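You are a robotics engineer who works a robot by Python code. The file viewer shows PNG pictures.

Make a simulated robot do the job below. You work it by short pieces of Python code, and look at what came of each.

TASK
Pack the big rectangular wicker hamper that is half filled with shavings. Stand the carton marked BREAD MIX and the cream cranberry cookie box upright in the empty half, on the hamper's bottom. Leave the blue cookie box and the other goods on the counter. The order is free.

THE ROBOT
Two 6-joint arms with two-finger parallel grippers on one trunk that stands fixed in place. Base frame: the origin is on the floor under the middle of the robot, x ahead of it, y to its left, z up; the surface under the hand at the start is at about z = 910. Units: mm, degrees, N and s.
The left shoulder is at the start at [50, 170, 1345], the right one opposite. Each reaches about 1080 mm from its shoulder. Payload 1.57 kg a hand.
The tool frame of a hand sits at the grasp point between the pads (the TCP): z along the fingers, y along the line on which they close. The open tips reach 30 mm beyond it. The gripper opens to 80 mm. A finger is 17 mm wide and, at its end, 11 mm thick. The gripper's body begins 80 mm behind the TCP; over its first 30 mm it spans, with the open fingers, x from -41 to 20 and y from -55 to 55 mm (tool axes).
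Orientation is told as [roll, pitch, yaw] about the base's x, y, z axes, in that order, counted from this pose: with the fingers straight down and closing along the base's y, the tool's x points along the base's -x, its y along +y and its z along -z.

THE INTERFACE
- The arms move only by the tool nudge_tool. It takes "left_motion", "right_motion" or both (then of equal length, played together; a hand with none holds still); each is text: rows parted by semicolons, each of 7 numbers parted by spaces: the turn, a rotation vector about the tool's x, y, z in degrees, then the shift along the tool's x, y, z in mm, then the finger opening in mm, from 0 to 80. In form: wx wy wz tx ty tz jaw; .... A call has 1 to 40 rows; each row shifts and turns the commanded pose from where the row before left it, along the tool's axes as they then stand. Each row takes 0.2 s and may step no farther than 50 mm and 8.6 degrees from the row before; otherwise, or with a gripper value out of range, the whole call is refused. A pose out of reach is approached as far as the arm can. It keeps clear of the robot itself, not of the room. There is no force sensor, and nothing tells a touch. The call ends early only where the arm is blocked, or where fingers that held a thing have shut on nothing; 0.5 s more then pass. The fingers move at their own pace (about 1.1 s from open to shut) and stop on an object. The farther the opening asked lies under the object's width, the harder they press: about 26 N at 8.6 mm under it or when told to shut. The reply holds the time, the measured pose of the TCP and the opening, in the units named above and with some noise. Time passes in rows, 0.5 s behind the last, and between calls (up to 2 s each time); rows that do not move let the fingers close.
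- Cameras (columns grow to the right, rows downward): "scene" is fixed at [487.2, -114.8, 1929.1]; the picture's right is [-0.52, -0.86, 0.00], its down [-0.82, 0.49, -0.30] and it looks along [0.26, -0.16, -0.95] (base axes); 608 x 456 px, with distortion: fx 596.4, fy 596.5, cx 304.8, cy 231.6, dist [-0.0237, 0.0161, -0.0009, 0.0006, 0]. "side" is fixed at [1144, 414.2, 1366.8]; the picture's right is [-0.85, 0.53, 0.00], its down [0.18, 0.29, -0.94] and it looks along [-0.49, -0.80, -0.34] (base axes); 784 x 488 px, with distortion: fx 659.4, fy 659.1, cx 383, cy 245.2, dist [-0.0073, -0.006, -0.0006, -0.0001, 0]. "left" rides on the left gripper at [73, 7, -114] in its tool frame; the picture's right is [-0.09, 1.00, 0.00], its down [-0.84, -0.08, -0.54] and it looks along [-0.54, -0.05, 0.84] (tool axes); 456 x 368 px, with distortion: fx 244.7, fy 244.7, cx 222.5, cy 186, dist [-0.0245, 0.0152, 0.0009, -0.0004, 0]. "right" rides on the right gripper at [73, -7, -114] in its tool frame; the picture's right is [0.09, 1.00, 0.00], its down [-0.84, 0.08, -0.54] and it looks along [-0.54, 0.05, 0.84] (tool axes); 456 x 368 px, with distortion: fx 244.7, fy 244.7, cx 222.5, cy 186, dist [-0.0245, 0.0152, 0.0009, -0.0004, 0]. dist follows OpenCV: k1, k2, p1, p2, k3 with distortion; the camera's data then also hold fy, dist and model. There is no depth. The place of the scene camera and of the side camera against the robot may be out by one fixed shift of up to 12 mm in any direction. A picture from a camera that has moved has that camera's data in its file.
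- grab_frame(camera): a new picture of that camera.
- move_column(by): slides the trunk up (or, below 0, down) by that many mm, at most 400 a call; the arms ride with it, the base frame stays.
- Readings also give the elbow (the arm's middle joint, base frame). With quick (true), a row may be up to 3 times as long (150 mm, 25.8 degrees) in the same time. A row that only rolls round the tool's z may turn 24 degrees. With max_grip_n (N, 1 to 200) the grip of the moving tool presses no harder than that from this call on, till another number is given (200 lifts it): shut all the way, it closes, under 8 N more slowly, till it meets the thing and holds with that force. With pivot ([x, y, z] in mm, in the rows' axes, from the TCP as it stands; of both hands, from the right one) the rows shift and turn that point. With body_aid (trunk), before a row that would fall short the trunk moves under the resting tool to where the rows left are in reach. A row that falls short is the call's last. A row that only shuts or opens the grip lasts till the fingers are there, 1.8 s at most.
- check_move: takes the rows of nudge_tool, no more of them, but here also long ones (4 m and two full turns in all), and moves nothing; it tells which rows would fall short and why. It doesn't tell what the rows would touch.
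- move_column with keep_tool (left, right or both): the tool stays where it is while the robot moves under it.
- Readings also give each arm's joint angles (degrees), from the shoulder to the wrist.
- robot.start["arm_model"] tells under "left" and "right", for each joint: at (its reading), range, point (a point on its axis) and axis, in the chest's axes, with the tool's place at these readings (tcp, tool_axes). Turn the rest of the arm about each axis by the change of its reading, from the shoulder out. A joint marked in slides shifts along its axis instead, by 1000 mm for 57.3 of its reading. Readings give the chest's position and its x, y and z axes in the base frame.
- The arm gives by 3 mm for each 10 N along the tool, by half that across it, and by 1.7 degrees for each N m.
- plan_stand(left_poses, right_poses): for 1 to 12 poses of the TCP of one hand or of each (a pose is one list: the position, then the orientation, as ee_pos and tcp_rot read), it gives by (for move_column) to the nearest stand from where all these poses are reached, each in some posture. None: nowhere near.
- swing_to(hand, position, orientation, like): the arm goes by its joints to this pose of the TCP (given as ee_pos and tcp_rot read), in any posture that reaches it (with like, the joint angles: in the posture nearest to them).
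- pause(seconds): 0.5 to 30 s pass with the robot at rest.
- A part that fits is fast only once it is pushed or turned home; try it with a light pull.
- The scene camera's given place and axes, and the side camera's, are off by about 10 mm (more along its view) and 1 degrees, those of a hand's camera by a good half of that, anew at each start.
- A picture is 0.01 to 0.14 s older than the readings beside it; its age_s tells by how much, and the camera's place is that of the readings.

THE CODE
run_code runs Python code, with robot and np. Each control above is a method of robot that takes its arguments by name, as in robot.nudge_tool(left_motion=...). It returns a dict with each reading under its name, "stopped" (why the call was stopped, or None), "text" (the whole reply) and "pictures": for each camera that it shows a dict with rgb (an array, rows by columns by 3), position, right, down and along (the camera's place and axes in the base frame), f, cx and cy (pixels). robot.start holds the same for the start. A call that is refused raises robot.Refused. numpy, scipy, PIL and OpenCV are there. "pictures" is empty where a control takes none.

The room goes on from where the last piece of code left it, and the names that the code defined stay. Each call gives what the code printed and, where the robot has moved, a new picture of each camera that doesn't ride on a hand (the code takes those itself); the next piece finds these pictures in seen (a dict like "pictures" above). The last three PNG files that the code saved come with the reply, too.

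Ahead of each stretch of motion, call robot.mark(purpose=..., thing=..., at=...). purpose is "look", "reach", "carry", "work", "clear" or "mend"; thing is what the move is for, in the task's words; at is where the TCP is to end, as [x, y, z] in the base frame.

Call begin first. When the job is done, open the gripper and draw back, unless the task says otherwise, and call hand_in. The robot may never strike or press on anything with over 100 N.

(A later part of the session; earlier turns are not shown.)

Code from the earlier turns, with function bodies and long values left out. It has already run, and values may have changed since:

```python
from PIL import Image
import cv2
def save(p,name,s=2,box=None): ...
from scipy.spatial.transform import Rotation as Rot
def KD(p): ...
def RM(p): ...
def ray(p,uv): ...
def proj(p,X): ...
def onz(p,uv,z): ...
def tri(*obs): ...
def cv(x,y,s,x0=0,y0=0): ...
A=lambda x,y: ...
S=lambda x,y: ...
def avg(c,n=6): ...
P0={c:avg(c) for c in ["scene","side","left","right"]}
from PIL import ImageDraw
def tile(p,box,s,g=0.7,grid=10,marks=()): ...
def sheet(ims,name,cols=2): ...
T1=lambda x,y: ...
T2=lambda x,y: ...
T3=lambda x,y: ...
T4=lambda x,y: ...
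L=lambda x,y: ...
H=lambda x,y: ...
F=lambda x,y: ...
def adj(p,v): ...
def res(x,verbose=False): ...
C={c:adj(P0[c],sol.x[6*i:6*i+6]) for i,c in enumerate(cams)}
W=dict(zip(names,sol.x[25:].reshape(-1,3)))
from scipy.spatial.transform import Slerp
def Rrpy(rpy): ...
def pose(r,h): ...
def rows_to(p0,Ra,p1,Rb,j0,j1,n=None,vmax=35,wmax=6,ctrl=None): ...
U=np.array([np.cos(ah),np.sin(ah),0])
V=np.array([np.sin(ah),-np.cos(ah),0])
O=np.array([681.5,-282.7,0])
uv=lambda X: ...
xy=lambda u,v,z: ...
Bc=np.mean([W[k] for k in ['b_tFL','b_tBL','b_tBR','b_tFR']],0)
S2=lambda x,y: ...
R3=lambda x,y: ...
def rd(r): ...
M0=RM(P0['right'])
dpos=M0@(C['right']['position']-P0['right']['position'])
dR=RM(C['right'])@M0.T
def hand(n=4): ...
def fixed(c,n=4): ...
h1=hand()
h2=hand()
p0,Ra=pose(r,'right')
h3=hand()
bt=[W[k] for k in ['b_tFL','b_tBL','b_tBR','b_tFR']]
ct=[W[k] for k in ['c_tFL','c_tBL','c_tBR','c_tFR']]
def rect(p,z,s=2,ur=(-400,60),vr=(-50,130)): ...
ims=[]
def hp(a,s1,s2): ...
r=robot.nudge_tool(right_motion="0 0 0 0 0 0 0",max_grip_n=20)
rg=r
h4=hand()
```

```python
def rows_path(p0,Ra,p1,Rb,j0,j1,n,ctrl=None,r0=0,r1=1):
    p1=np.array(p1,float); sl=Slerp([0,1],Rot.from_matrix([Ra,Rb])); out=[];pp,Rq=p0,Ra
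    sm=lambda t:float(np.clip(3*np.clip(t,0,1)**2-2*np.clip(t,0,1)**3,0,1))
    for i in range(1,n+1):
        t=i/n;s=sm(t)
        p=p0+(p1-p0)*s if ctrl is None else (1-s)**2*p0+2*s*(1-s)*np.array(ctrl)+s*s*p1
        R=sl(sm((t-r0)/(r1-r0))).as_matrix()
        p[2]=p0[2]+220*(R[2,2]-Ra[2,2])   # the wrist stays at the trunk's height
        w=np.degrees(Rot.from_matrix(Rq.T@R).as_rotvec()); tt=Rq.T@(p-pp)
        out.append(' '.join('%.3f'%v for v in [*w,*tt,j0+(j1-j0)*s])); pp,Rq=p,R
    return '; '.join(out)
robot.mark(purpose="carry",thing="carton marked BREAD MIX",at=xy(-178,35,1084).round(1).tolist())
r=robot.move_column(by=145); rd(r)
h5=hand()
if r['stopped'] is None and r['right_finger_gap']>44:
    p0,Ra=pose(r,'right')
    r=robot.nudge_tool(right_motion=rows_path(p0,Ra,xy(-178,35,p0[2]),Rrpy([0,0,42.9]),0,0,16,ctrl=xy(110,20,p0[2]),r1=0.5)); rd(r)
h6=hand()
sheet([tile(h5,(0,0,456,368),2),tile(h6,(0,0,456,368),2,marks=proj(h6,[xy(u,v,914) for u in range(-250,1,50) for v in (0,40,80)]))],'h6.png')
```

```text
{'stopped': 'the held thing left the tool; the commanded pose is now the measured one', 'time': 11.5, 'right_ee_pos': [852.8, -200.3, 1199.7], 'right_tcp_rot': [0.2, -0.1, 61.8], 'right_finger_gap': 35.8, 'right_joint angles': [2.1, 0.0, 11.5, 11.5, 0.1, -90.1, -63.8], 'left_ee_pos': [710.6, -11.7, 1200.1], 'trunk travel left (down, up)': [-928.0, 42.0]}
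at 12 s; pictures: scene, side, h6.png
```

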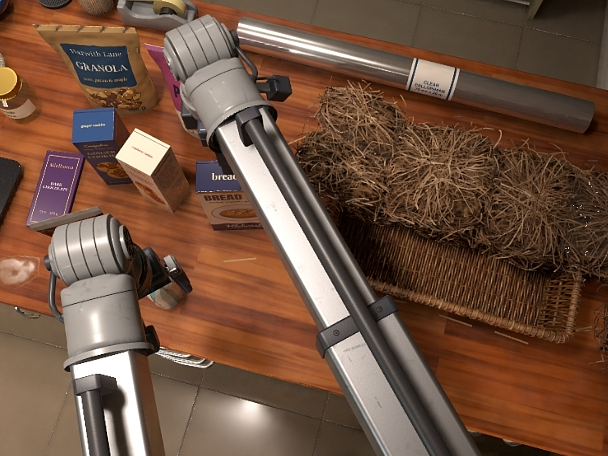

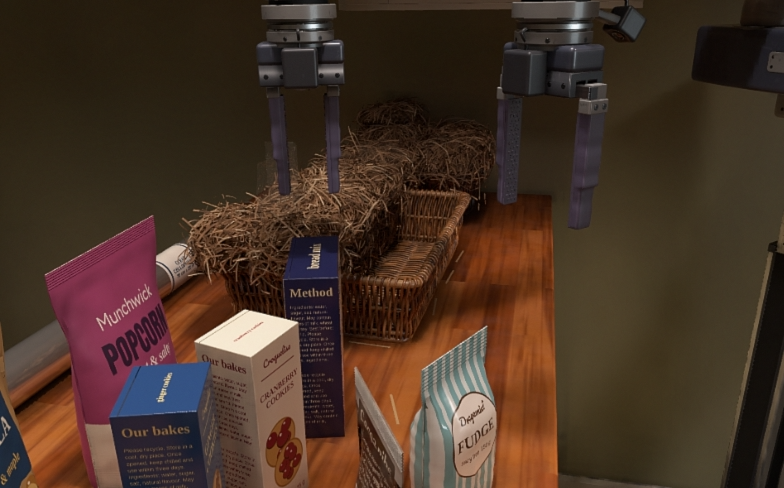

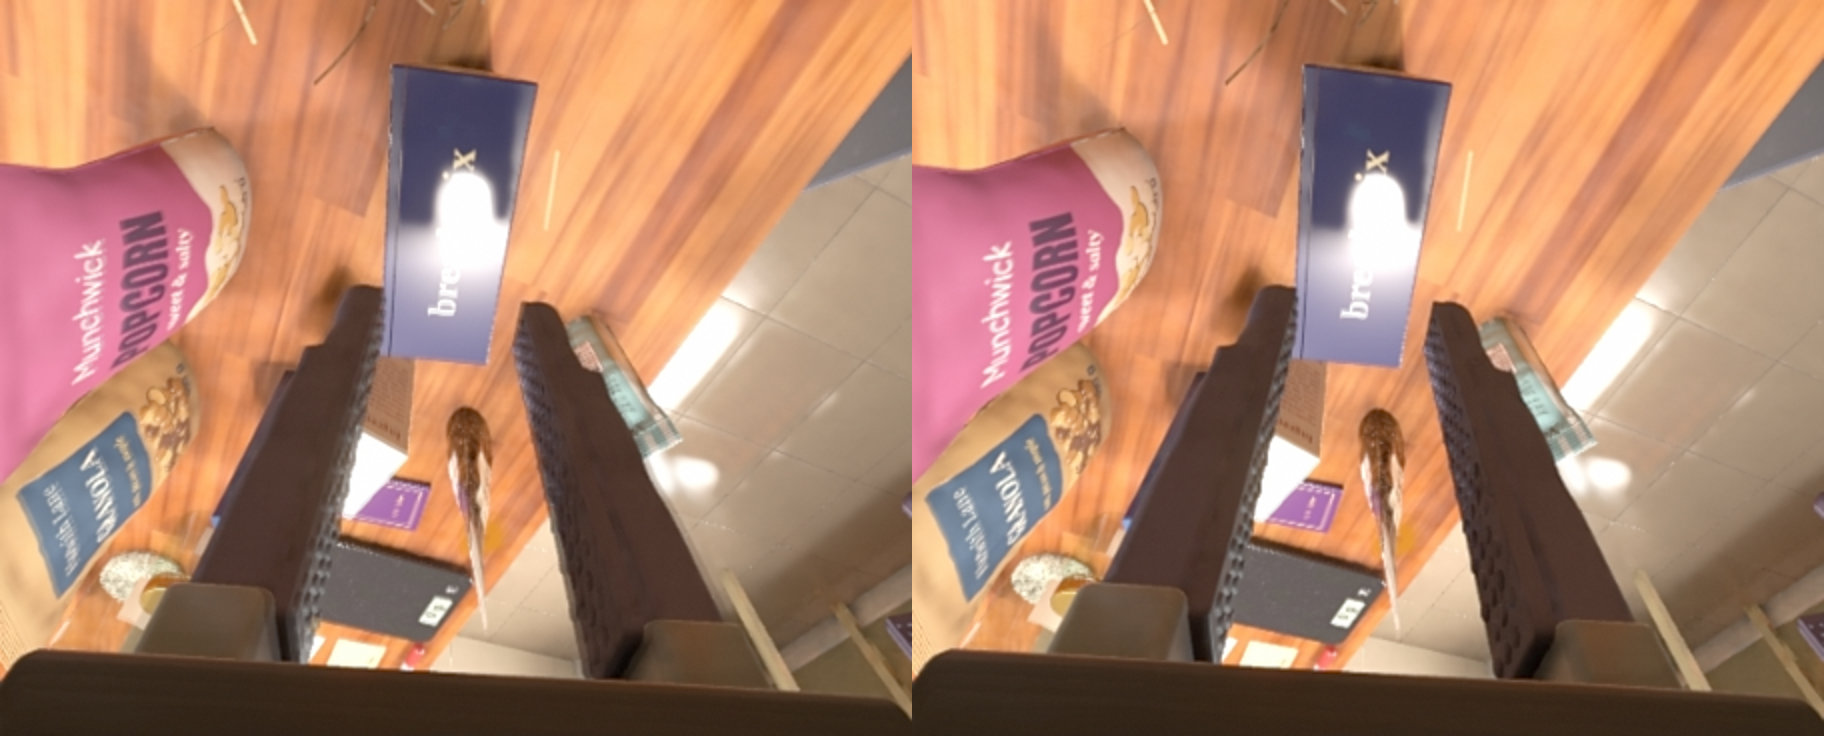

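```python
print(r['text']); print(rg['text'])
g=robot.grab_frame(camera='right'); print(g['text'])
sc=fixed('scene');sd=fixed('side')
sheet([tile(C['side'],(260,220,380,450),4),tile(sd,(260,220,380,450),4),tile(C['scene'],(185,150,290,240),5),tile(sc,(185,150,290,240),5)],'cmp.png',4)
h7=hand()
tile(h7,(0,0,456,368),3,marks=proj(h7,bt)).save('h7.png')
print([onz(h3,R3(*q),1099) for q in [(748,645),(559,631),(568,110),(851,143)]])
```

```text
time: 11.5
left_ee_pos: [710.6, -11.7, 1200.1]
left_tcp_rot: [0.1, 0.1, 0.1]
left_finger_gap: 79.9
left_joint angles: [-15.4, 0.0, 7.6, 8.6, 0.0, -90.0, 15.5]
left_elbow: [609.7, 16.2, 1420.9]
right_ee_pos: [852.8, -200.3, 1199.7]
right_tcp_rot: [0.2, -0.1, 61.8]
right_finger_gap: 35.8
right_joint angles: [2.1, 0.0, 11.5, 11.5, 0.1, -90.1, -63.8]
right_elbow: [750.9, -197.6, 1421.5]
trunk travel left (down, up): [-928.0, 42.0]
chest position: [1.8, -0.5, 1419.9]
chest axes: [[1.0, 0.0, -0.0015], [0.0, 1.0, 0.0003], [0.0015, -0.0003, 1.0]]
stopped: the held thing left the tool; the commanded pose is now the measured one
time: 9.4
left_ee_pos: [708.6, -11.7, 1080.7]
left_tcp_rot: [0.1, 0.1, 0.1]
left_finger_gap: 79.9
left_joint angles: [-15.5, 0.0, 7.6, 8.6, 0.0, -90.0, 15.5]
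left_elbow: [612.5, 17.6, 1300.0]
right_ee_pos: [852.0, -198.7, 1080.3]
right_tcp_rot: [0.2, -0.1, 61.8]
right_finger_gap: 49.1
right_joint angles: [2.1, 0.0, 11.5, 11.5, 0.2, -90.0, -63.8]
right_elbow: [752.0, -195.1, 1299.7]
right joints allow a turn about the tool's z of: [230.0, -100.0]
trunk travel left (down, up): [-806.0, 164.0]
chest position: [0.5, 0.3, 1301.3]
chest axes: [[1.0, 0.0, -0.0009], [0.0, 1.0, 0.0003], [0.0009, -0.0003, 1.0]]
taken
[array([ 858.1, -133.6, 1099. ]), array([ 903.5, -157.6, 1099. ]), array([ 846.7, -264.1, 1099. ]), array([ 800.8, -239.4, 1099. ])]
at 12 s; pictures: h7.png
```

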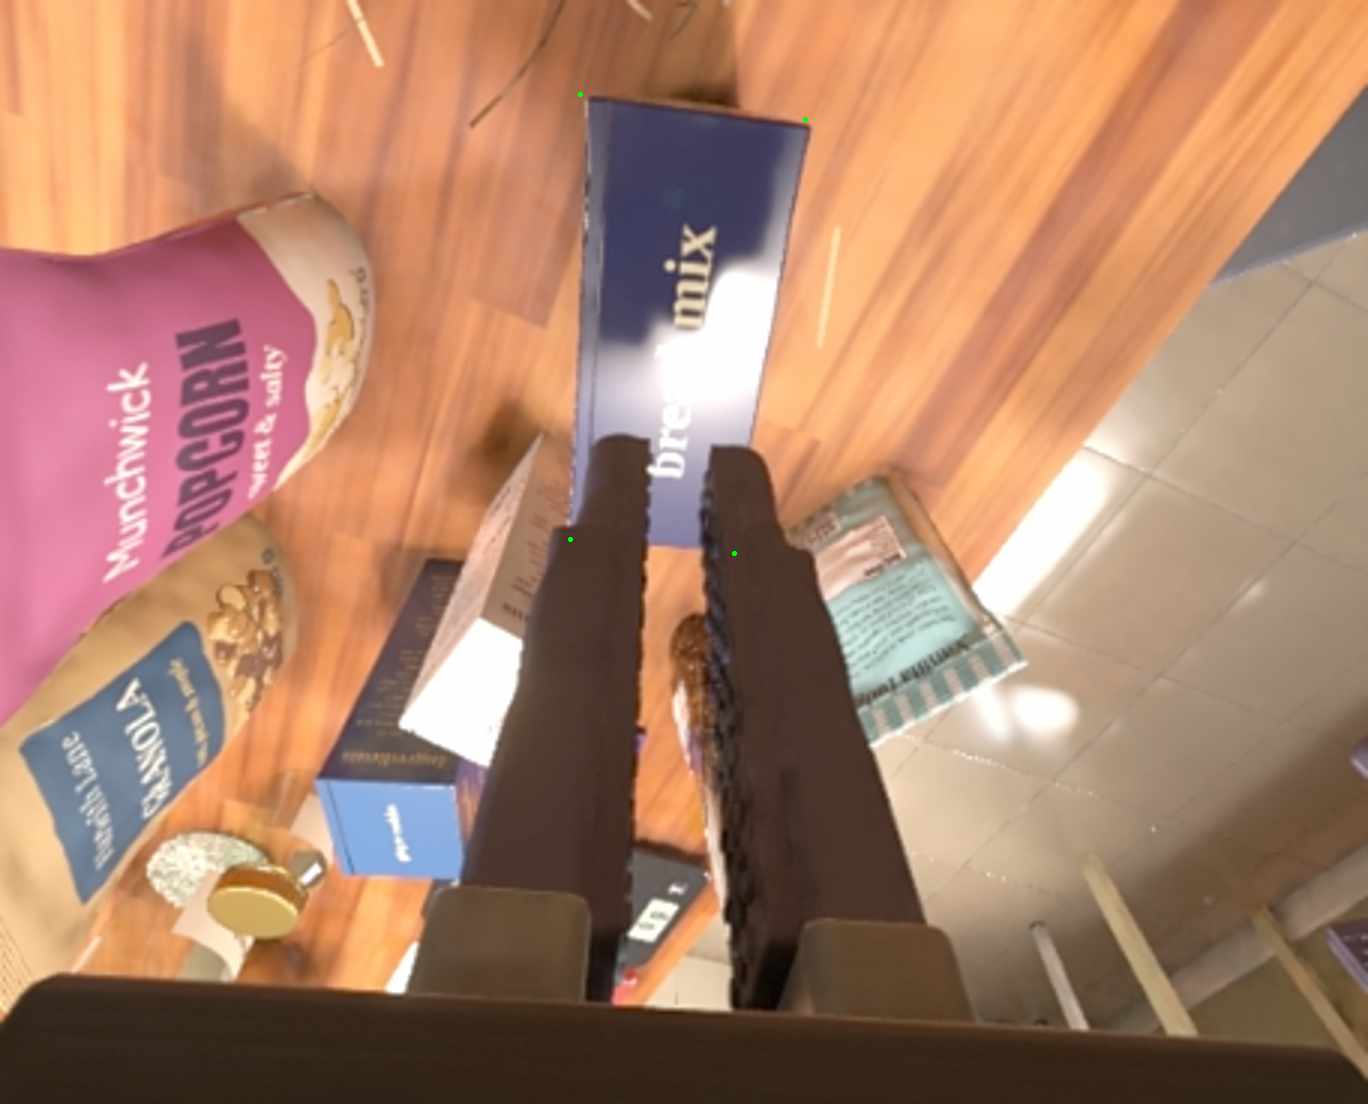

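```python
sheet([tile(C['side'],(260,220,380,450),4),tile(sd,(260,220,380,450),4),tile(h2,(240,225,330,350),6)],'cmp2.png',3)
l2=avg('left',6)
tile(l2,(0,120,240,340),6,g=0.6).save('l2.png')
for nm,box in [('top',(275,230,350,300)),('bottom',(305,400,355,445))]:
    a=C['side']['rgb'].mean(2)[box[1]:box[3],box[0]:box[2]];b=sd['rgb'].mean(2)[box[1]:box[3],box[0]:box[2]]
    print(nm,cv2.phaseCorrelate(a.copy(),b.copy(),cv2.createHanningWindow(a.shape[::-1],cv2.CV_64F)))
```

```text
top ((-0.3882684023620371, 0.3159548666901486), 0.8694906358150831)
bottom ((-1.1723427238745465, 0.4955030343492517), 0.5089564615710174)
at 12 s; pictures: cmp2.png, l2.png
```

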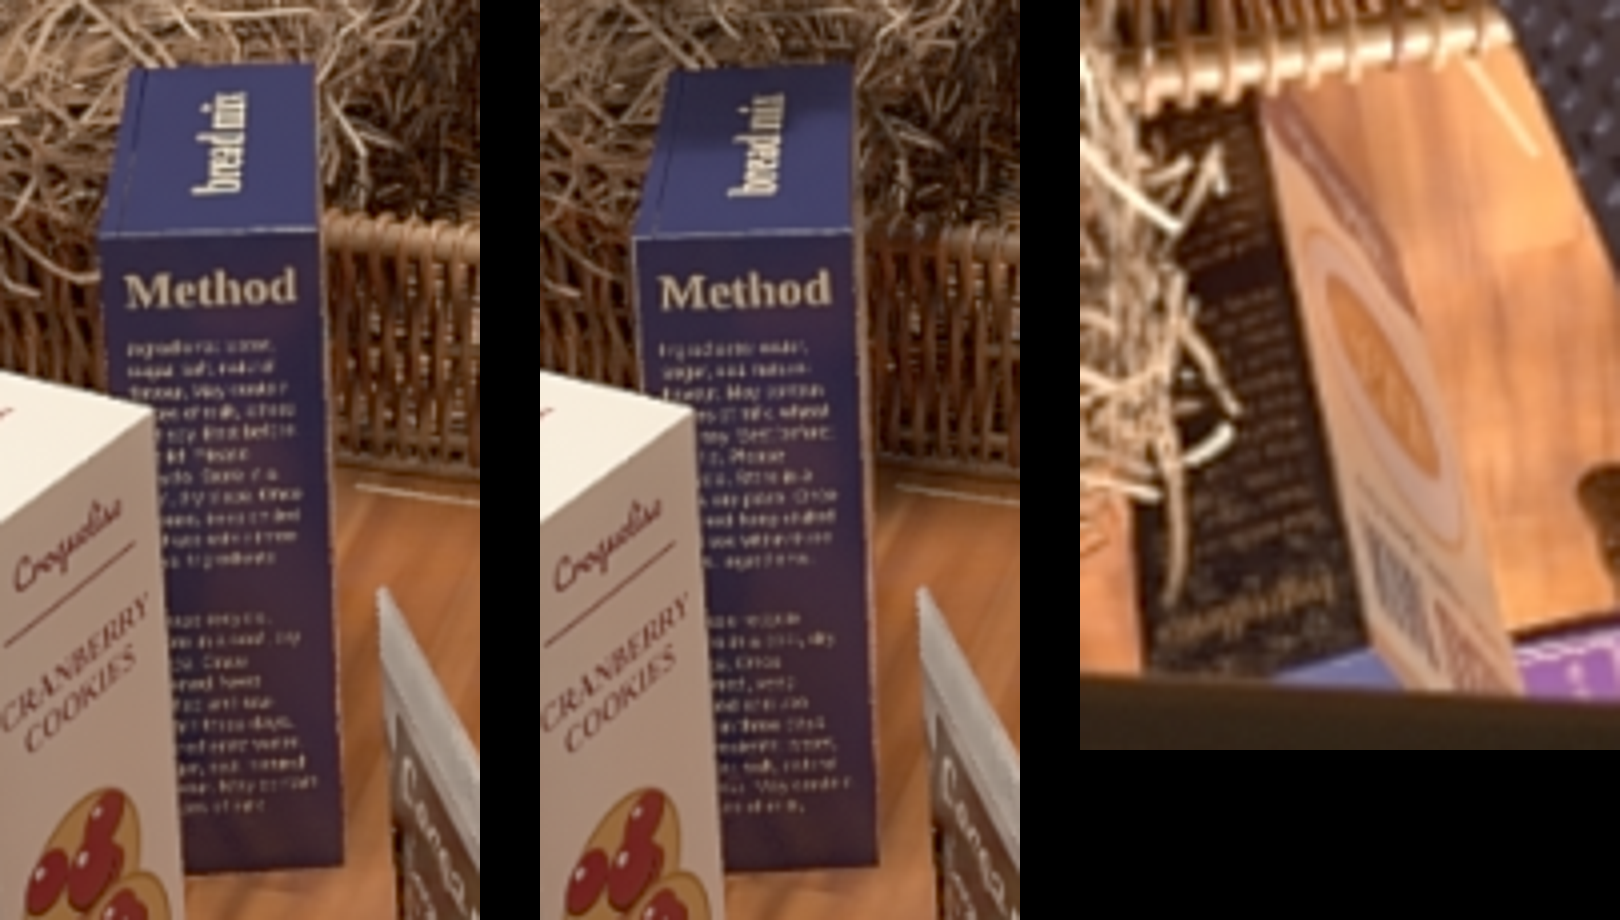

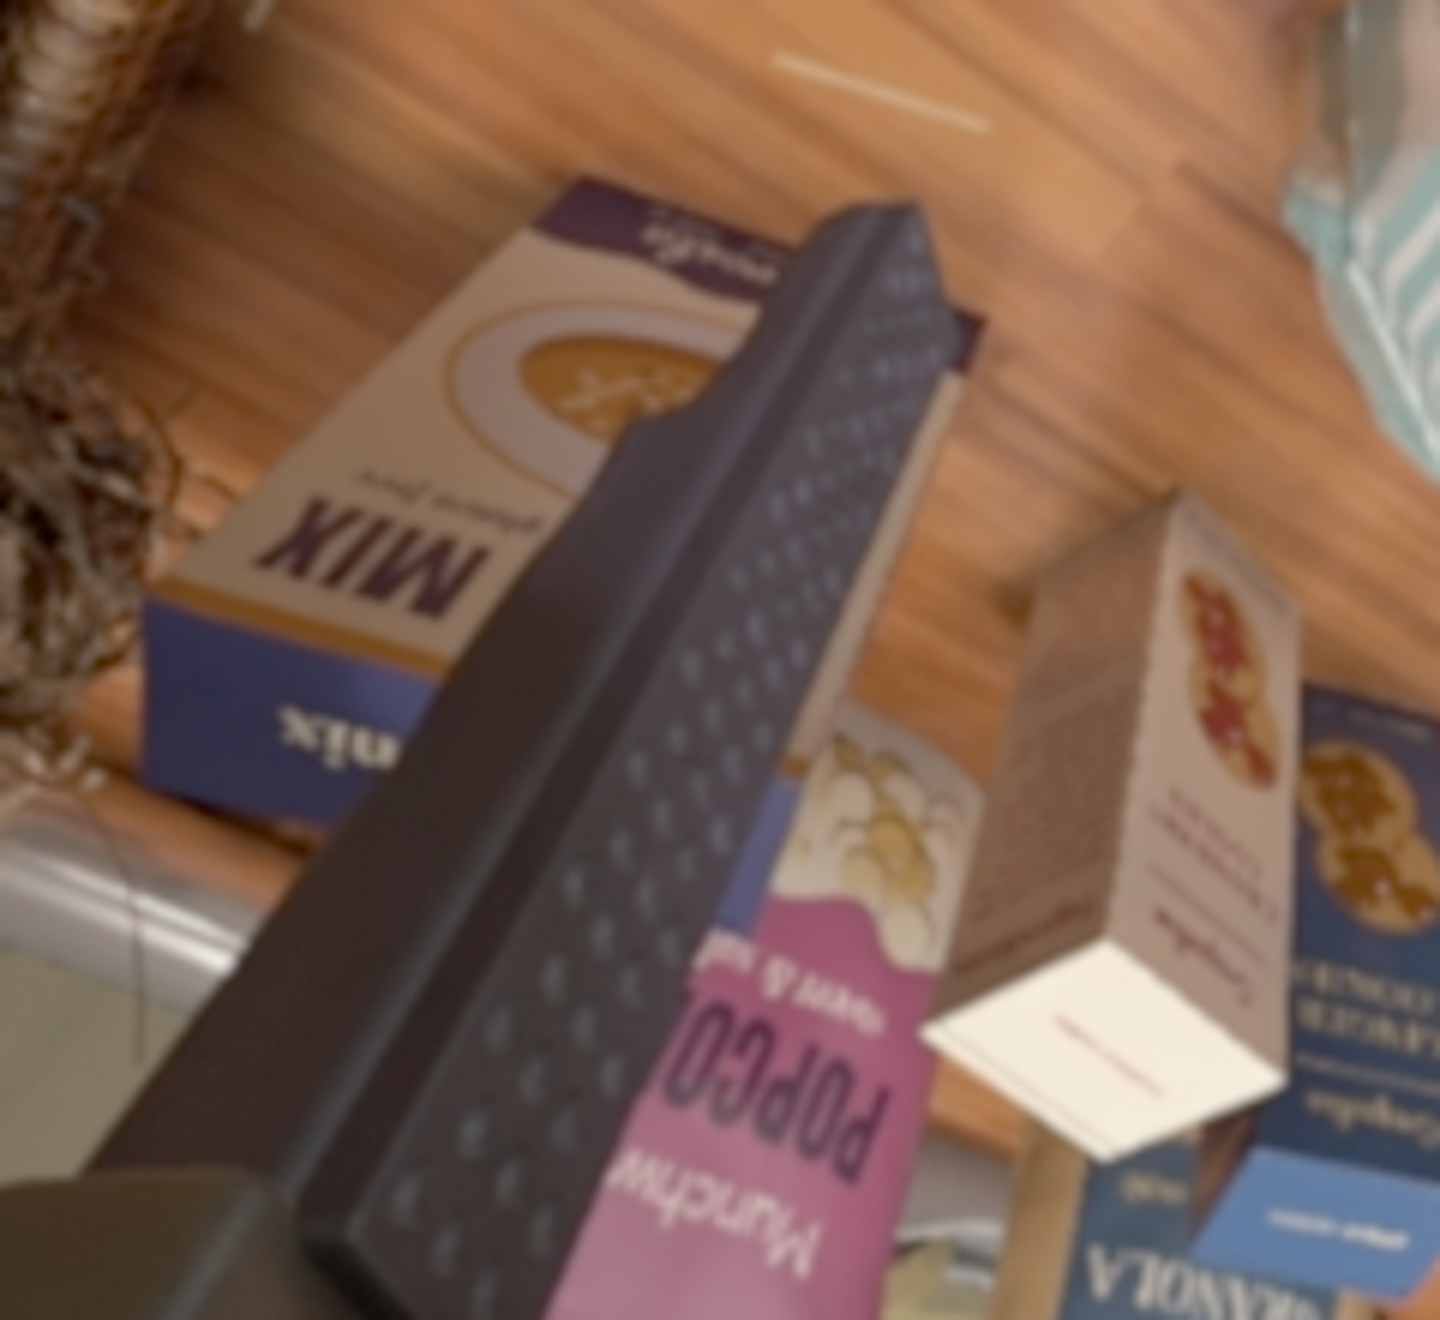

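```python
robot.mark(purpose="mend",thing="carton marked BREAD MIX",at=[852.5,-199.3,1056])
r=robot.nudge_tool(right_motion="0 0 0 0 0 0 76",max_grip_n=200); rd(r)
assert r['right_finger_gap']>70
r=robot.move_column(by=1056-r['right_ee_pos'][2]); rd(r)
assert r['stopped'] is None
r=robot.nudge_tool(right_motion="0 0 0 0 0 0 0; 0 0 0 0 0 0 0"); rd(r)
rg=r; h4=hand(); sd0=fixed('side')
robot.mark(purpose="carry",thing="carton marked BREAD MIX",at=xy(-178,35,1060).round(1).tolist())
r=robot.move_column(by=12); rd(r)
h5=hand(); sd1=fixed('side')
sheet([tile(h4,(0,0,456,368),2),tile(h5,(0,0,456,368),2)],'h5.png')
sheet([tile(sd0,(260,190,380,450),4),tile(sd1,(260,190,380,450),4)],'cmp3.png')
```

```text
{'stopped': None, 'time': 14.0, 'right_ee_pos': [852.5, -199.2, 1201.5], 'right_tcp_rot': [0.3, 0.0, 61.8], 'right_finger_gap': 75.2, 'right_joint angles': [2.1, 0.0, 11.6, 11.6, 0.1, -90.3, -63.8], 'left_ee_pos': [709.7, -12.1, 1201.6], 'trunk travel left (down, up)': [-928.0, 42.0]}
{'stopped': None, 'time': 16.0, 'right_ee_pos': [853.6, -198.7, 1054.6], 'right_tcp_rot': [0.3, 0.0, 61.8], 'right_finger_gap': 75.2, 'right_joint angles': [2.1, 0.0, 11.6, 11.6, 0.1, -90.3, -63.8], 'left_ee_pos': [710.5, -12.3, 1055.4], 'trunk travel left (down, up)': [-783.0, 187.0]}
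{'stopped': None, 'time': 18.0, 'right_ee_pos': [853.2, -197.7, 1055.6], 'right_tcp_rot': [0.5, 0.3, 61.7], 'right_finger_gap': 45.0, 'right_joint angles': [2.0, 0.0, 11.6, 11.6, 0.0, -90.5, -63.7], 'left_ee_pos': [709.3, -10.8, 1056.7], 'trunk travel left (down, up)': [-783.0, 187.0]}
{'stopped': None, 'time': 19.1, 'right_ee_pos': [853.2, -199.5, 1067.8], 'right_tcp_rot': [0.6, 0.2, 61.7], 'right_finger_gap': 45.2, 'right_joint angles': [2.1, 0.0, 11.6, 11.6, 0.1, -90.5, -63.8], 'left_ee_pos': [709.9, -12.4, 1068.5], 'trunk travel left (down, up)': [-795.0, 175.0]}
at 19 s; pictures: scene, side, h5.png, cmp3.png
```

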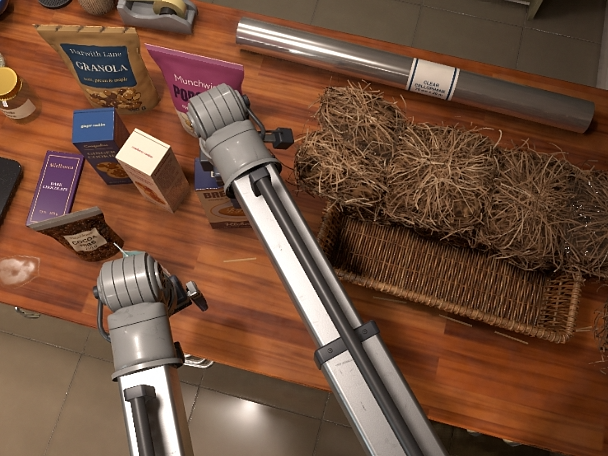

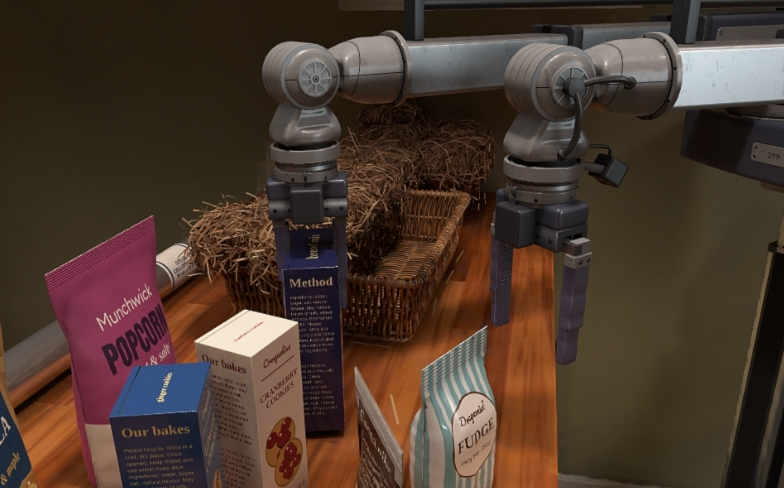

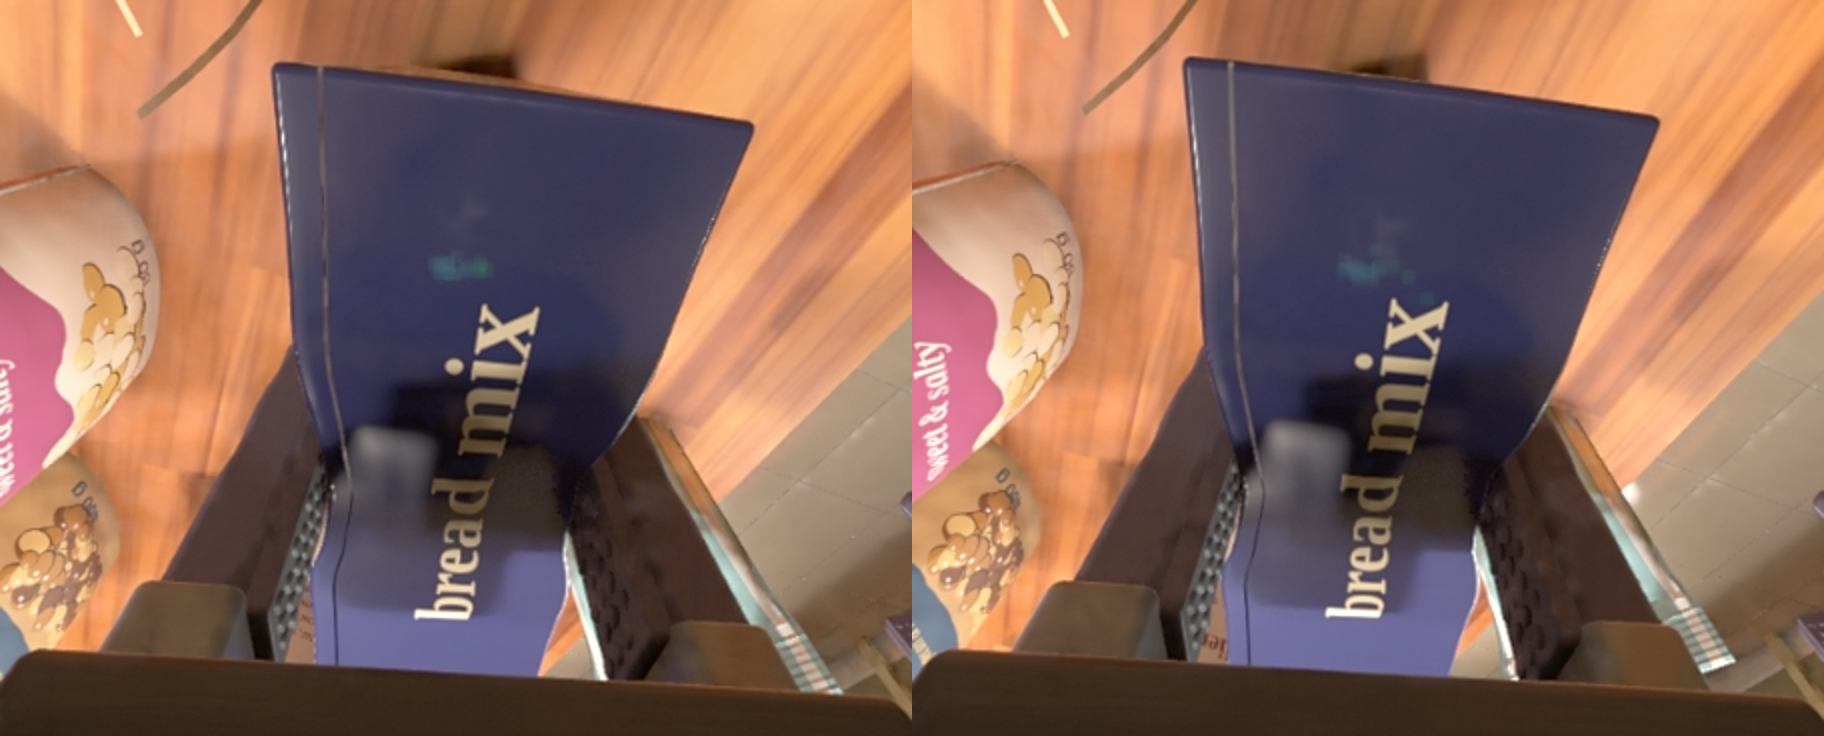

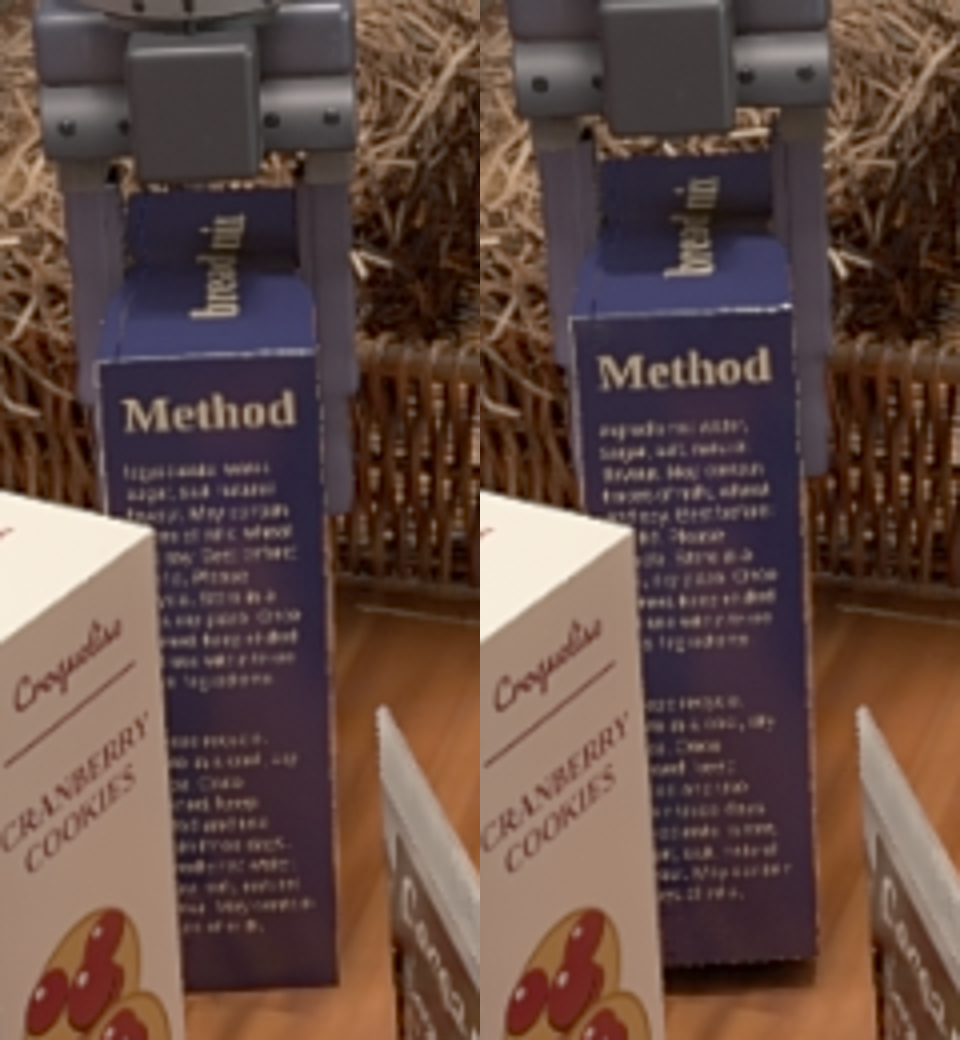

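```python
def creep(a,b,box=(195,140,280,320)):
    A_=a['rgb'].mean(2)[box[1]:box[3],box[0]:box[2]].copy();B_=b['rgb'].mean(2)[box[1]:box[3],box[0]:box[2]].copy()
    s=cv2.phaseCorrelate(A_,B_,cv2.createHanningWindow(A_.shape[::-1],cv2.CV_64F)); print('creep px',s); return np.hypot(*s[0])
h5b=hand()
assert creep(h5,h5b)<2
r=robot.move_column(by=130); rd(r)
h6=hand()
if r['stopped'] is None and creep(h5b,h6)<5:
    p0,Ra=pose(r,'right')
    r=robot.nudge_tool(right_motion=rows_path(p0,Ra,xy(-178,35,p0[2]),Rrpy([0,0,42.9]),0,0,18,ctrl=xy(110,20,p0[2]),r1=0.5)); rd(r)
h7=hand(); creep(h6,h7)
sheet([tile(h6,(0,0,456,368),2),tile(h7,(0,0,456,368),2,marks=proj(h7,[xy(u,v,914) for u in range(-250,1,50) for v in (0,40,80)]))],'h6.png')
sd2=fixed('side'); tile(sd2,(320,50,500,350),4).save('sd2.png')
```

```text
creep px ((0.6368774173934995, 0.07517219803132491), 0.9582651457765561)
{'stopped': None, 'time': 21.2, 'right_ee_pos': [854.7, -200.9, 1198.5], 'right_tcp_rot': [0.5, 0.2, 61.7], 'right_finger_gap': 45.3, 'right_joint angles': [2.1, 0.0, 11.6, 11.6, 0.1, -90.4, -63.8], 'left_ee_pos': [710.7, -12.2, 1198.0], 'trunk travel left (down, up)': [-925.0, 45.0]}
creep px ((-0.7914495174052831, -1.887514236104252), 0.8738763273705792)
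{'stopped': None, 'time': 25.0, 'right_ee_pos': [581.7, -419.4, 1198.4], 'right_tcp_rot': [0.2, 0.0, 43.0], 'right_finger_gap': 44.7, 'right_joint angles': [25.1, 0.0, 5.3, 5.3, 0.0, -90.0, -68.1], 'left_ee_pos': [709.3, -13.1, 1198.9], 'trunk travel left (down, up)': [-925.0, 45.0]}
creep px ((1.3136172436341838, 0.2992953816890207), 0.6826511119345195)
at 25 s; pictures: scene, side, h6.png, sd2.png
```

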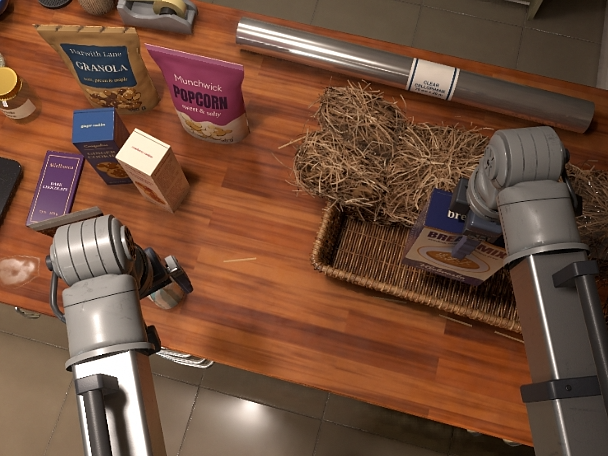

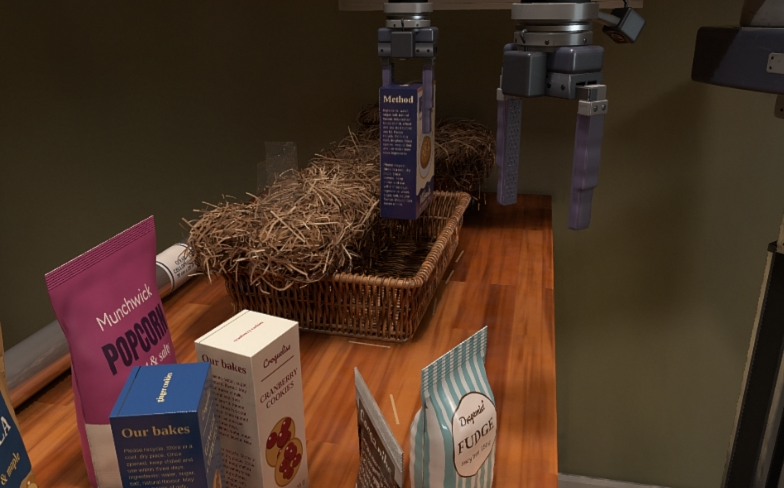

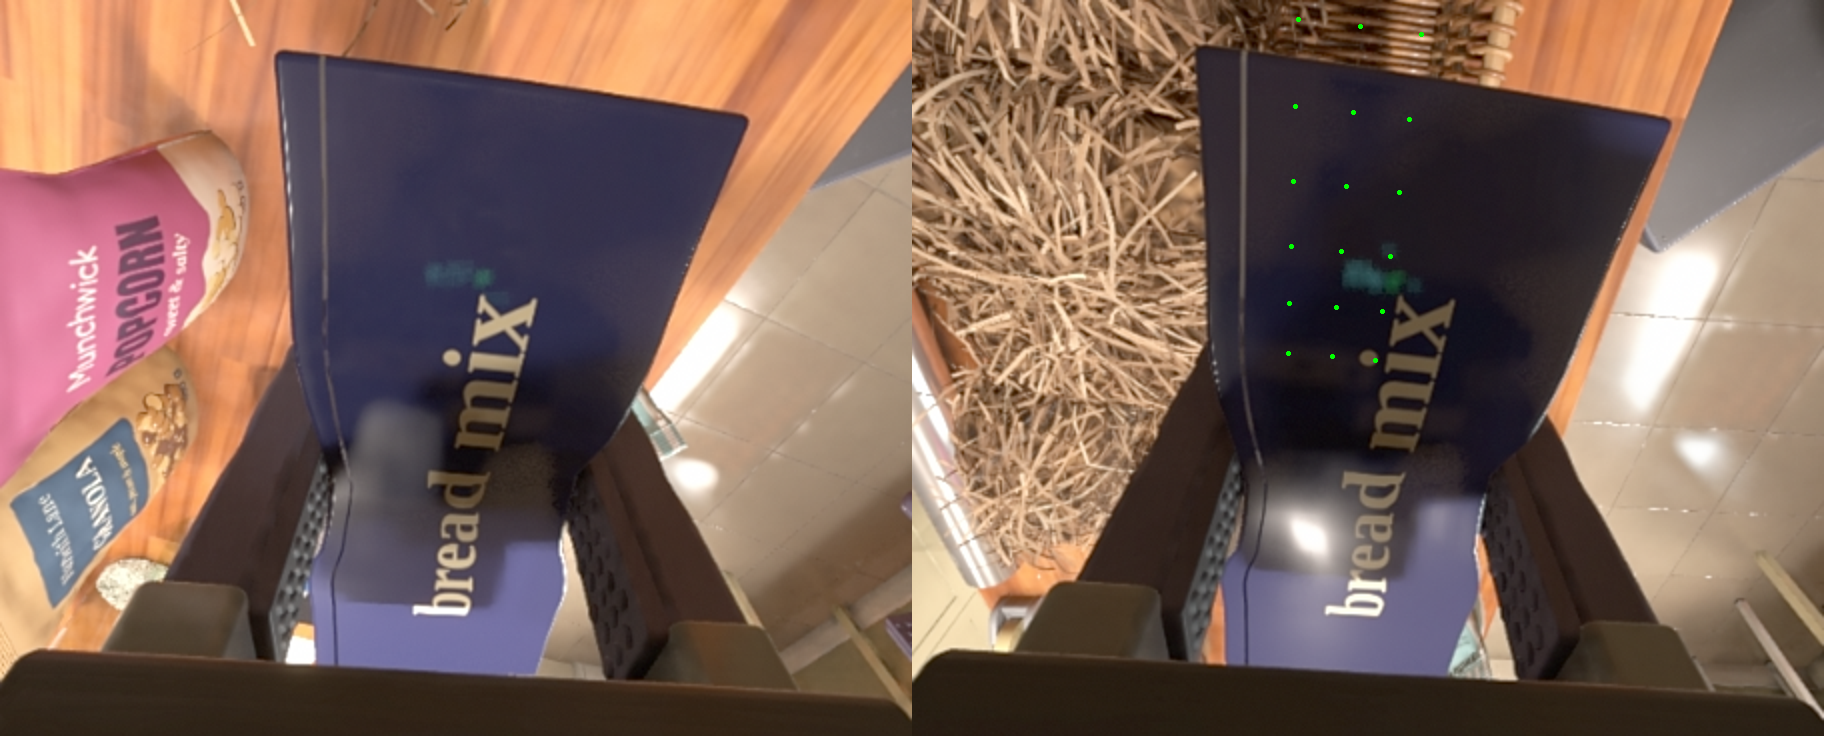

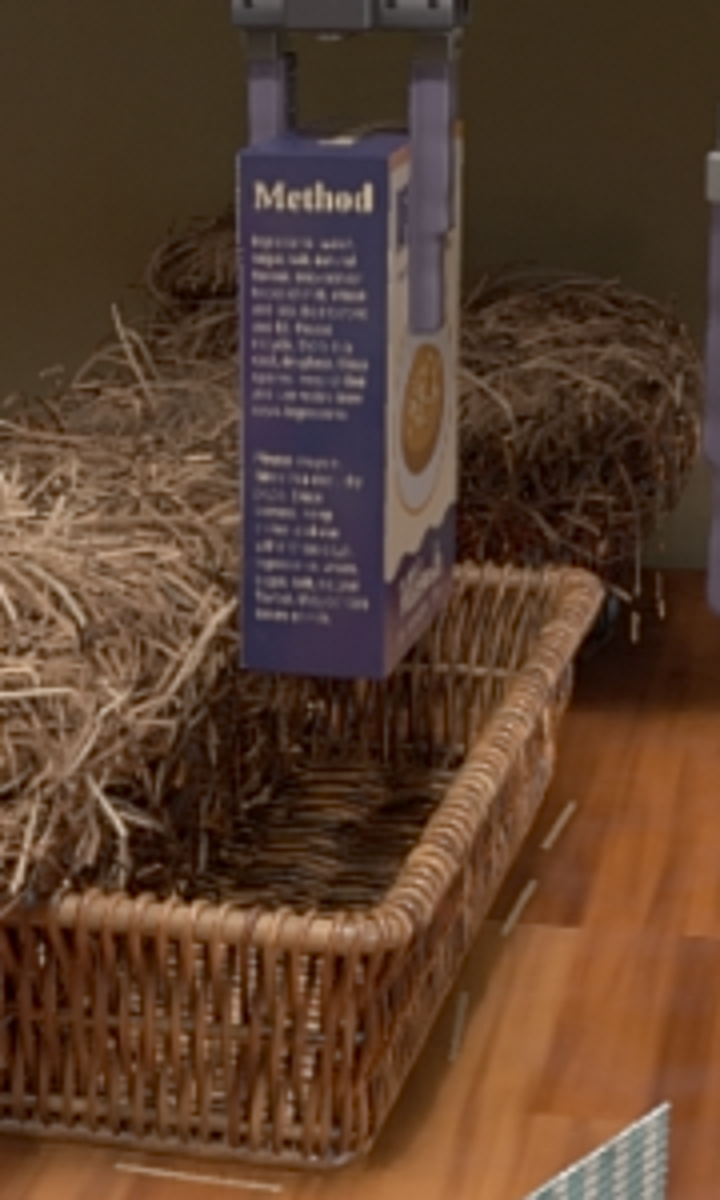

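```python
Q=lambda x,y:cv(x,y,4,320,50)
X,e=tri((C['side'],Q(385,679)),(C['scene'],(403,263))); print(uv(X),e)
assert 0<uv(X)[1]<20 and 1045<X[2]<1060
r=robot.move_column(by=-138); rd(r)
h8=hand(); creep(h7,h8)
sd3=fixed('side'); sc3=fixed('scene')
tile(sd3,(320,130,500,350),4).save('sd3.png'); tile(sc3,(360,170,540,320),6).save('sc3.png'); tile(h8,(0,0,456,368),2).save('h8.png')
```

```text
[-108.5    6.2 1050.5] [0.2, 0.2]
{'stopped': None, 'time': 27.2, 'right_ee_pos': [580.2, -417.8, 1063.7], 'right_tcp_rot': [-0.1, 0.0, 43.1], 'right_finger_gap': 44.3, 'right_joint angles': [25.1, 0.0, 5.3, 5.3, 0.0, -89.9, -68.1], 'left_ee_pos': [708.5, -10.9, 1062.7], 'trunk travel left (down, up)': [-787.0, 183.0]}
creep px ((-0.4120227749512395, -0.25807300725608684), 0.7301424998100553)
at 27 s; pictures: scene, side, sd3.png, sc3.png, h8.png
```

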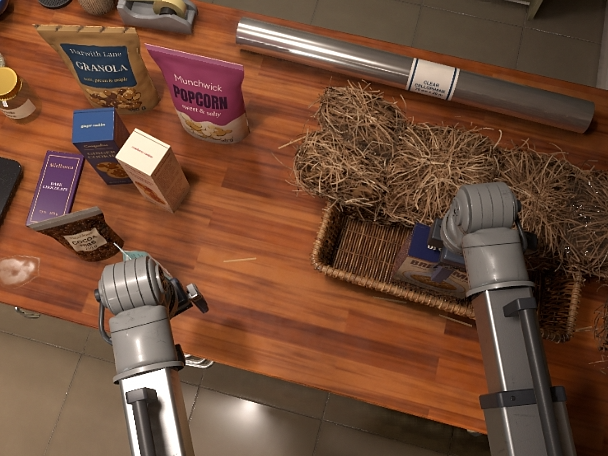

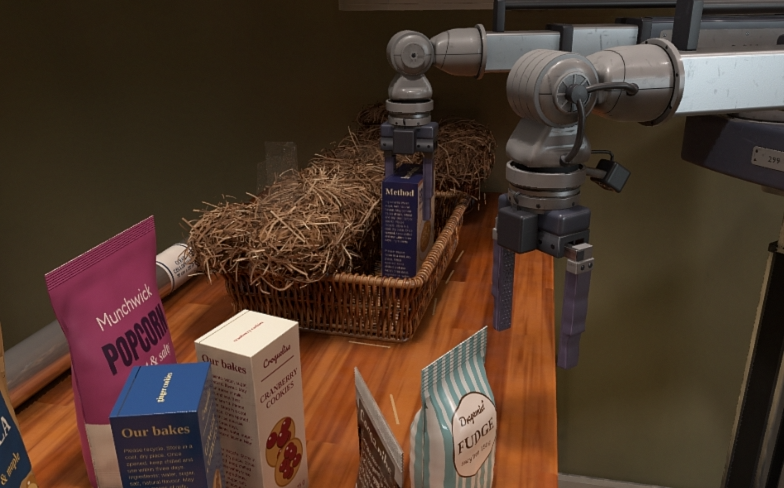

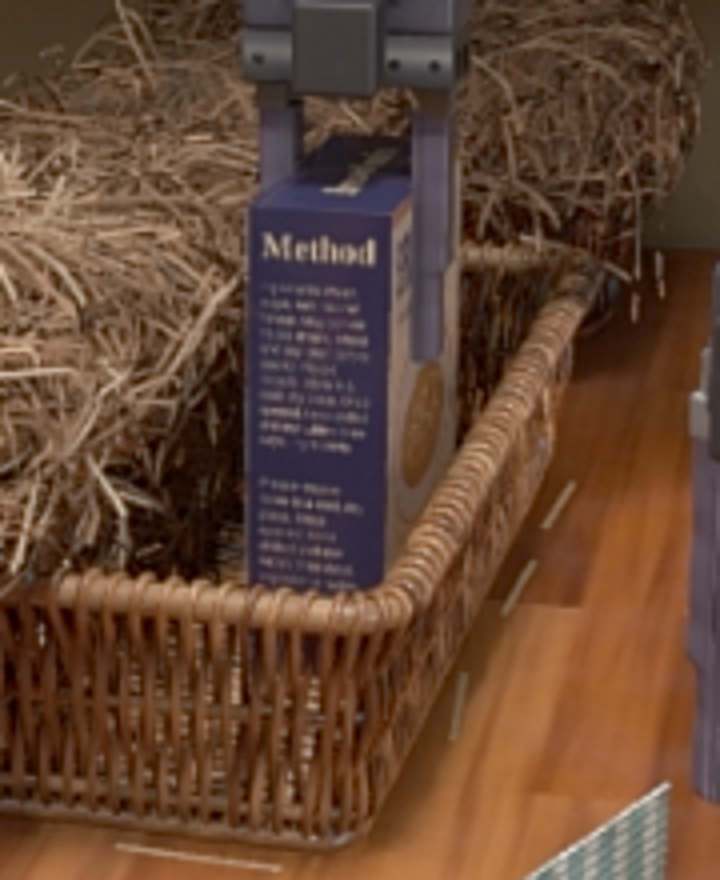

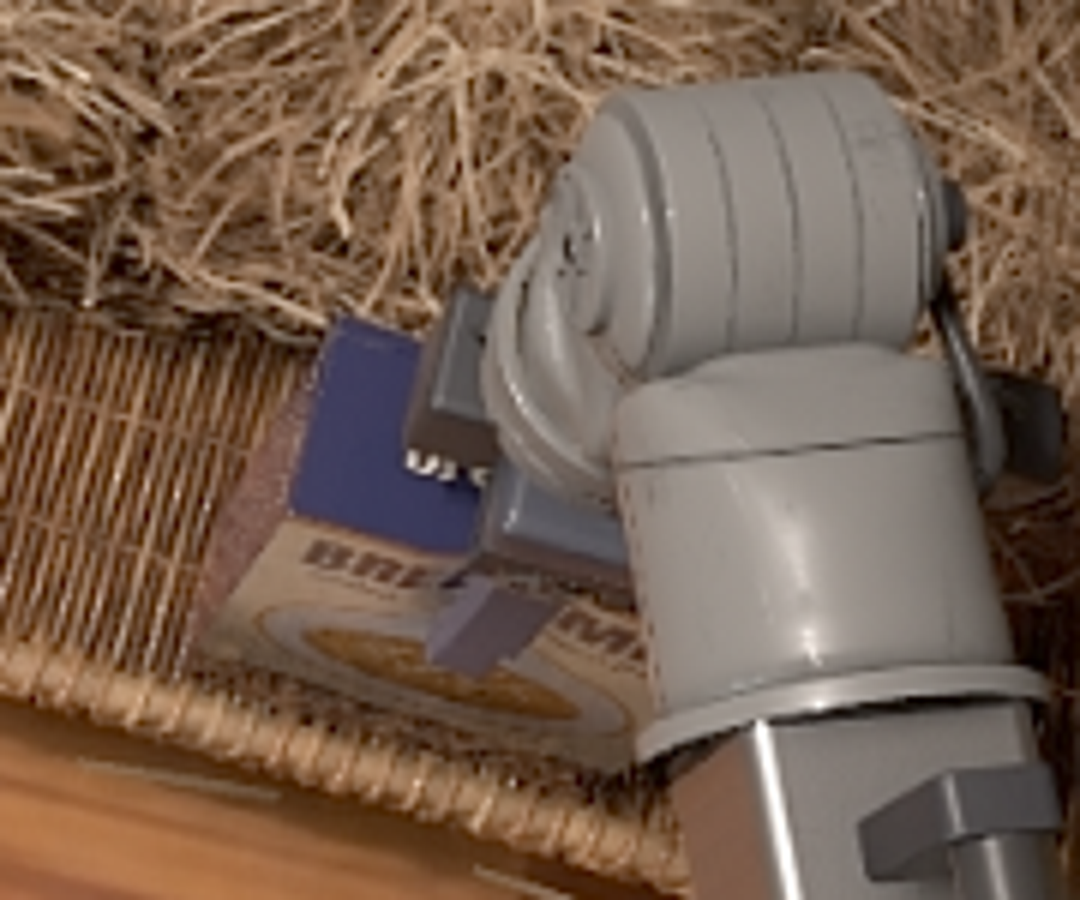

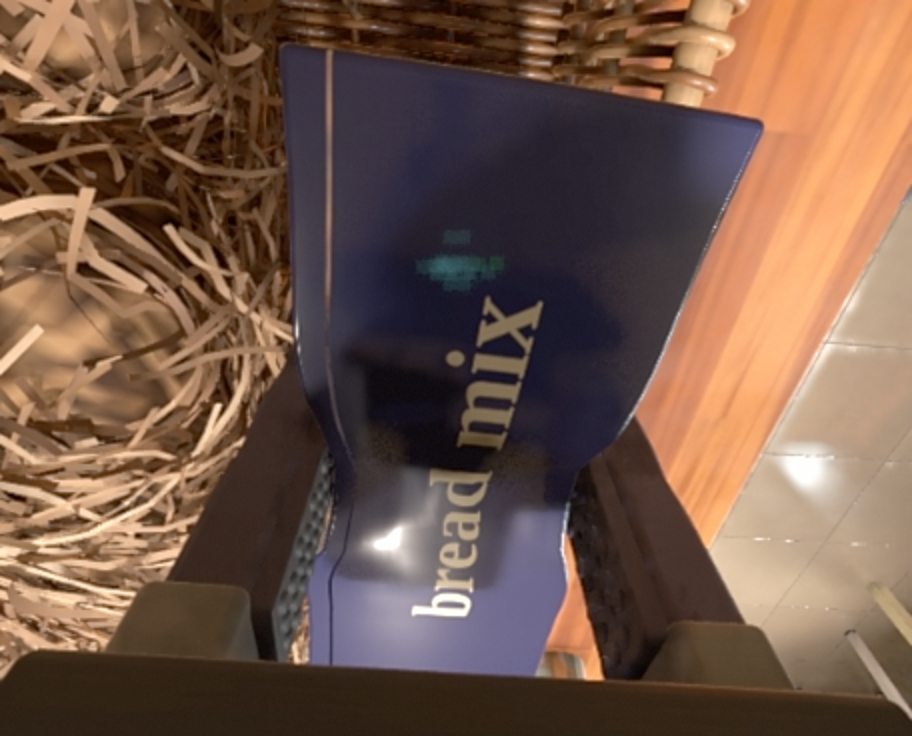

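```python
Q3=lambda x,y:cv(x,y,4,320,130); G=lambda x,y:cv(x,y,6,360,170)
for a,b in [((390,213),(290,511)),((249,204),(340,318))]:
    X,e=tri((C['side'],Q3(*a)),(C['scene'],G(*b))); print(uv(X),e)
np.set_printoptions(precision=2,suppress=True)
hh=avg('right',20);hl=avg('left',20)
print(hh['position'],hl['position'])
for nm,h in [('h4',h4),('h5',h5),('h5b',h5b),('h6',h6),('h7',h7),('h8',h8),('now',hand(12))]: print(nm,h['position'],h['along'])
```

```text
[-107.5    4.4 1106.4] [0.2, 0.2]
[-107.5   57.1 1106.4] [0.4, 0.4]
[ 532.2 -472.6 1176.1] [ 635.    -6.5 1176.7]
h4 [ 828.74 -259.73 1156.85] [ 0.2   0.5  -0.84]
h5 [ 829.75 -260.19 1167.44] [ 0.2   0.5  -0.84]
h5b [ 829.75 -260.19 1167.46] [ 0.2   0.5  -0.84]
h6 [ 830.26 -260.7  1296.76] [ 0.21  0.5  -0.84]
h7 [ 537.78 -469.17 1297.77] [ 0.36  0.41 -0.84]
h8 [ 537.22 -467.77 1161.49] [ 0.36  0.41 -0.84]
now [ 537.22 -467.77 1161.49] [ 0.36  0.41 -0.84]
at 27 s; pictures: none, as the robot has not moved
```

```python
r=robot.move_column(by=-3); rd(r)
sd4=fixed('side')
def shift(a,b,box):
    A_=a['rgb'].mean(2)[box[1]:box[3],box[0]:box[2]].copy();B_=b['rgb'].mean(2)[box[1]:box[3],box[0]:box[2]].copy()
    Wm=np.eye(2,3,dtype=np.float32)
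    c,Wm=cv2.findTransformECC(A_.astype(np.float32),B_.astype(np.float32),Wm,cv2.MOTION_TRANSLATION); return Wm[:,2],round(c,2)
print('box',shift(sd3,sd4,(383,183,417,225)),'hand',shift(sd3,sd4,(380,95,440,152)))
robot.mark(purpose="clear",thing="carton marked BREAD MIX",at=[580,-418,1160])
r=robot.nudge_tool(right_motion="0 0 0 0 0 0 70"); rd(r)
sd5=fixed('side'); print('box',shift(sd4,sd5,(383,183,417,225)))
assert r['right_finger_gap']>66
r=robot.move_column(by=102); rd(r)
h9=hand(); tile(h9,(0,0,456,368),3,marks=proj(h9,[xy(u,v,914) for u in range(-100,1,50) for v in (0,40,80)])).save('h9.png')
sd6=fixed('side'); print('box',shift(sd5,sd6,(383,183,417,225))); tile(sd6,(320,130,500,350),4).save('sd3.png')
```

```text
{'stopped': None, 'time': 28.1, 'right_ee_pos': [579.0, -417.9, 1058.9], 'right_tcp_rot': [-0.1, -0.3, 43.1], 'right_finger_gap': 44.1, 'right_joint angles': [25.1, 0.0, 5.3, 5.3, 0.2, -89.9, -68.2], 'left_ee_pos': [707.1, -12.2, 1060.8], 'trunk travel left (down, up)': [-784.0, 186.0]}
box (array([0.38, 0.58], dtype=float32), 0.9) hand (array([0.48, 1.74], dtype=float32), 0.99)
{'stopped': None, 'time': 29.6, 'right_ee_pos': [579.7, -417.8, 1056.5], 'right_tcp_rot': [-0.1, -0.3, 43.1], 'right_finger_gap': 70.0, 'right_joint angles': [25.1, 0.0, 5.3, 5.3, 0.2, -89.8, -68.2], 'left_ee_pos': [707.7, -12.0, 1058.1], 'trunk travel left (down, up)': [-784.0, 186.0]}
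box (array([-0.39, -1.46], dtype=float32), 0.92)
{'stopped': None, 'time': 31.4, 'right_ee_pos': [579.2, -419.0, 1158.7], 'right_tcp_rot': [-0.1, -0.3, 43.1], 'right_finger_gap': 70.0, 'right_joint angles': [25.1, 0.0, 5.3, 5.3, 0.2, -89.8, -68.2], 'left_ee_pos': [708.7, -12.4, 1159.0], 'trunk travel left (down, up)': [-886.0, 84.0]}
box (array([0.08, 0.09], dtype=float32), 0.95)
at 31 s; pictures: scene, side, h9.png, sd3.png
```

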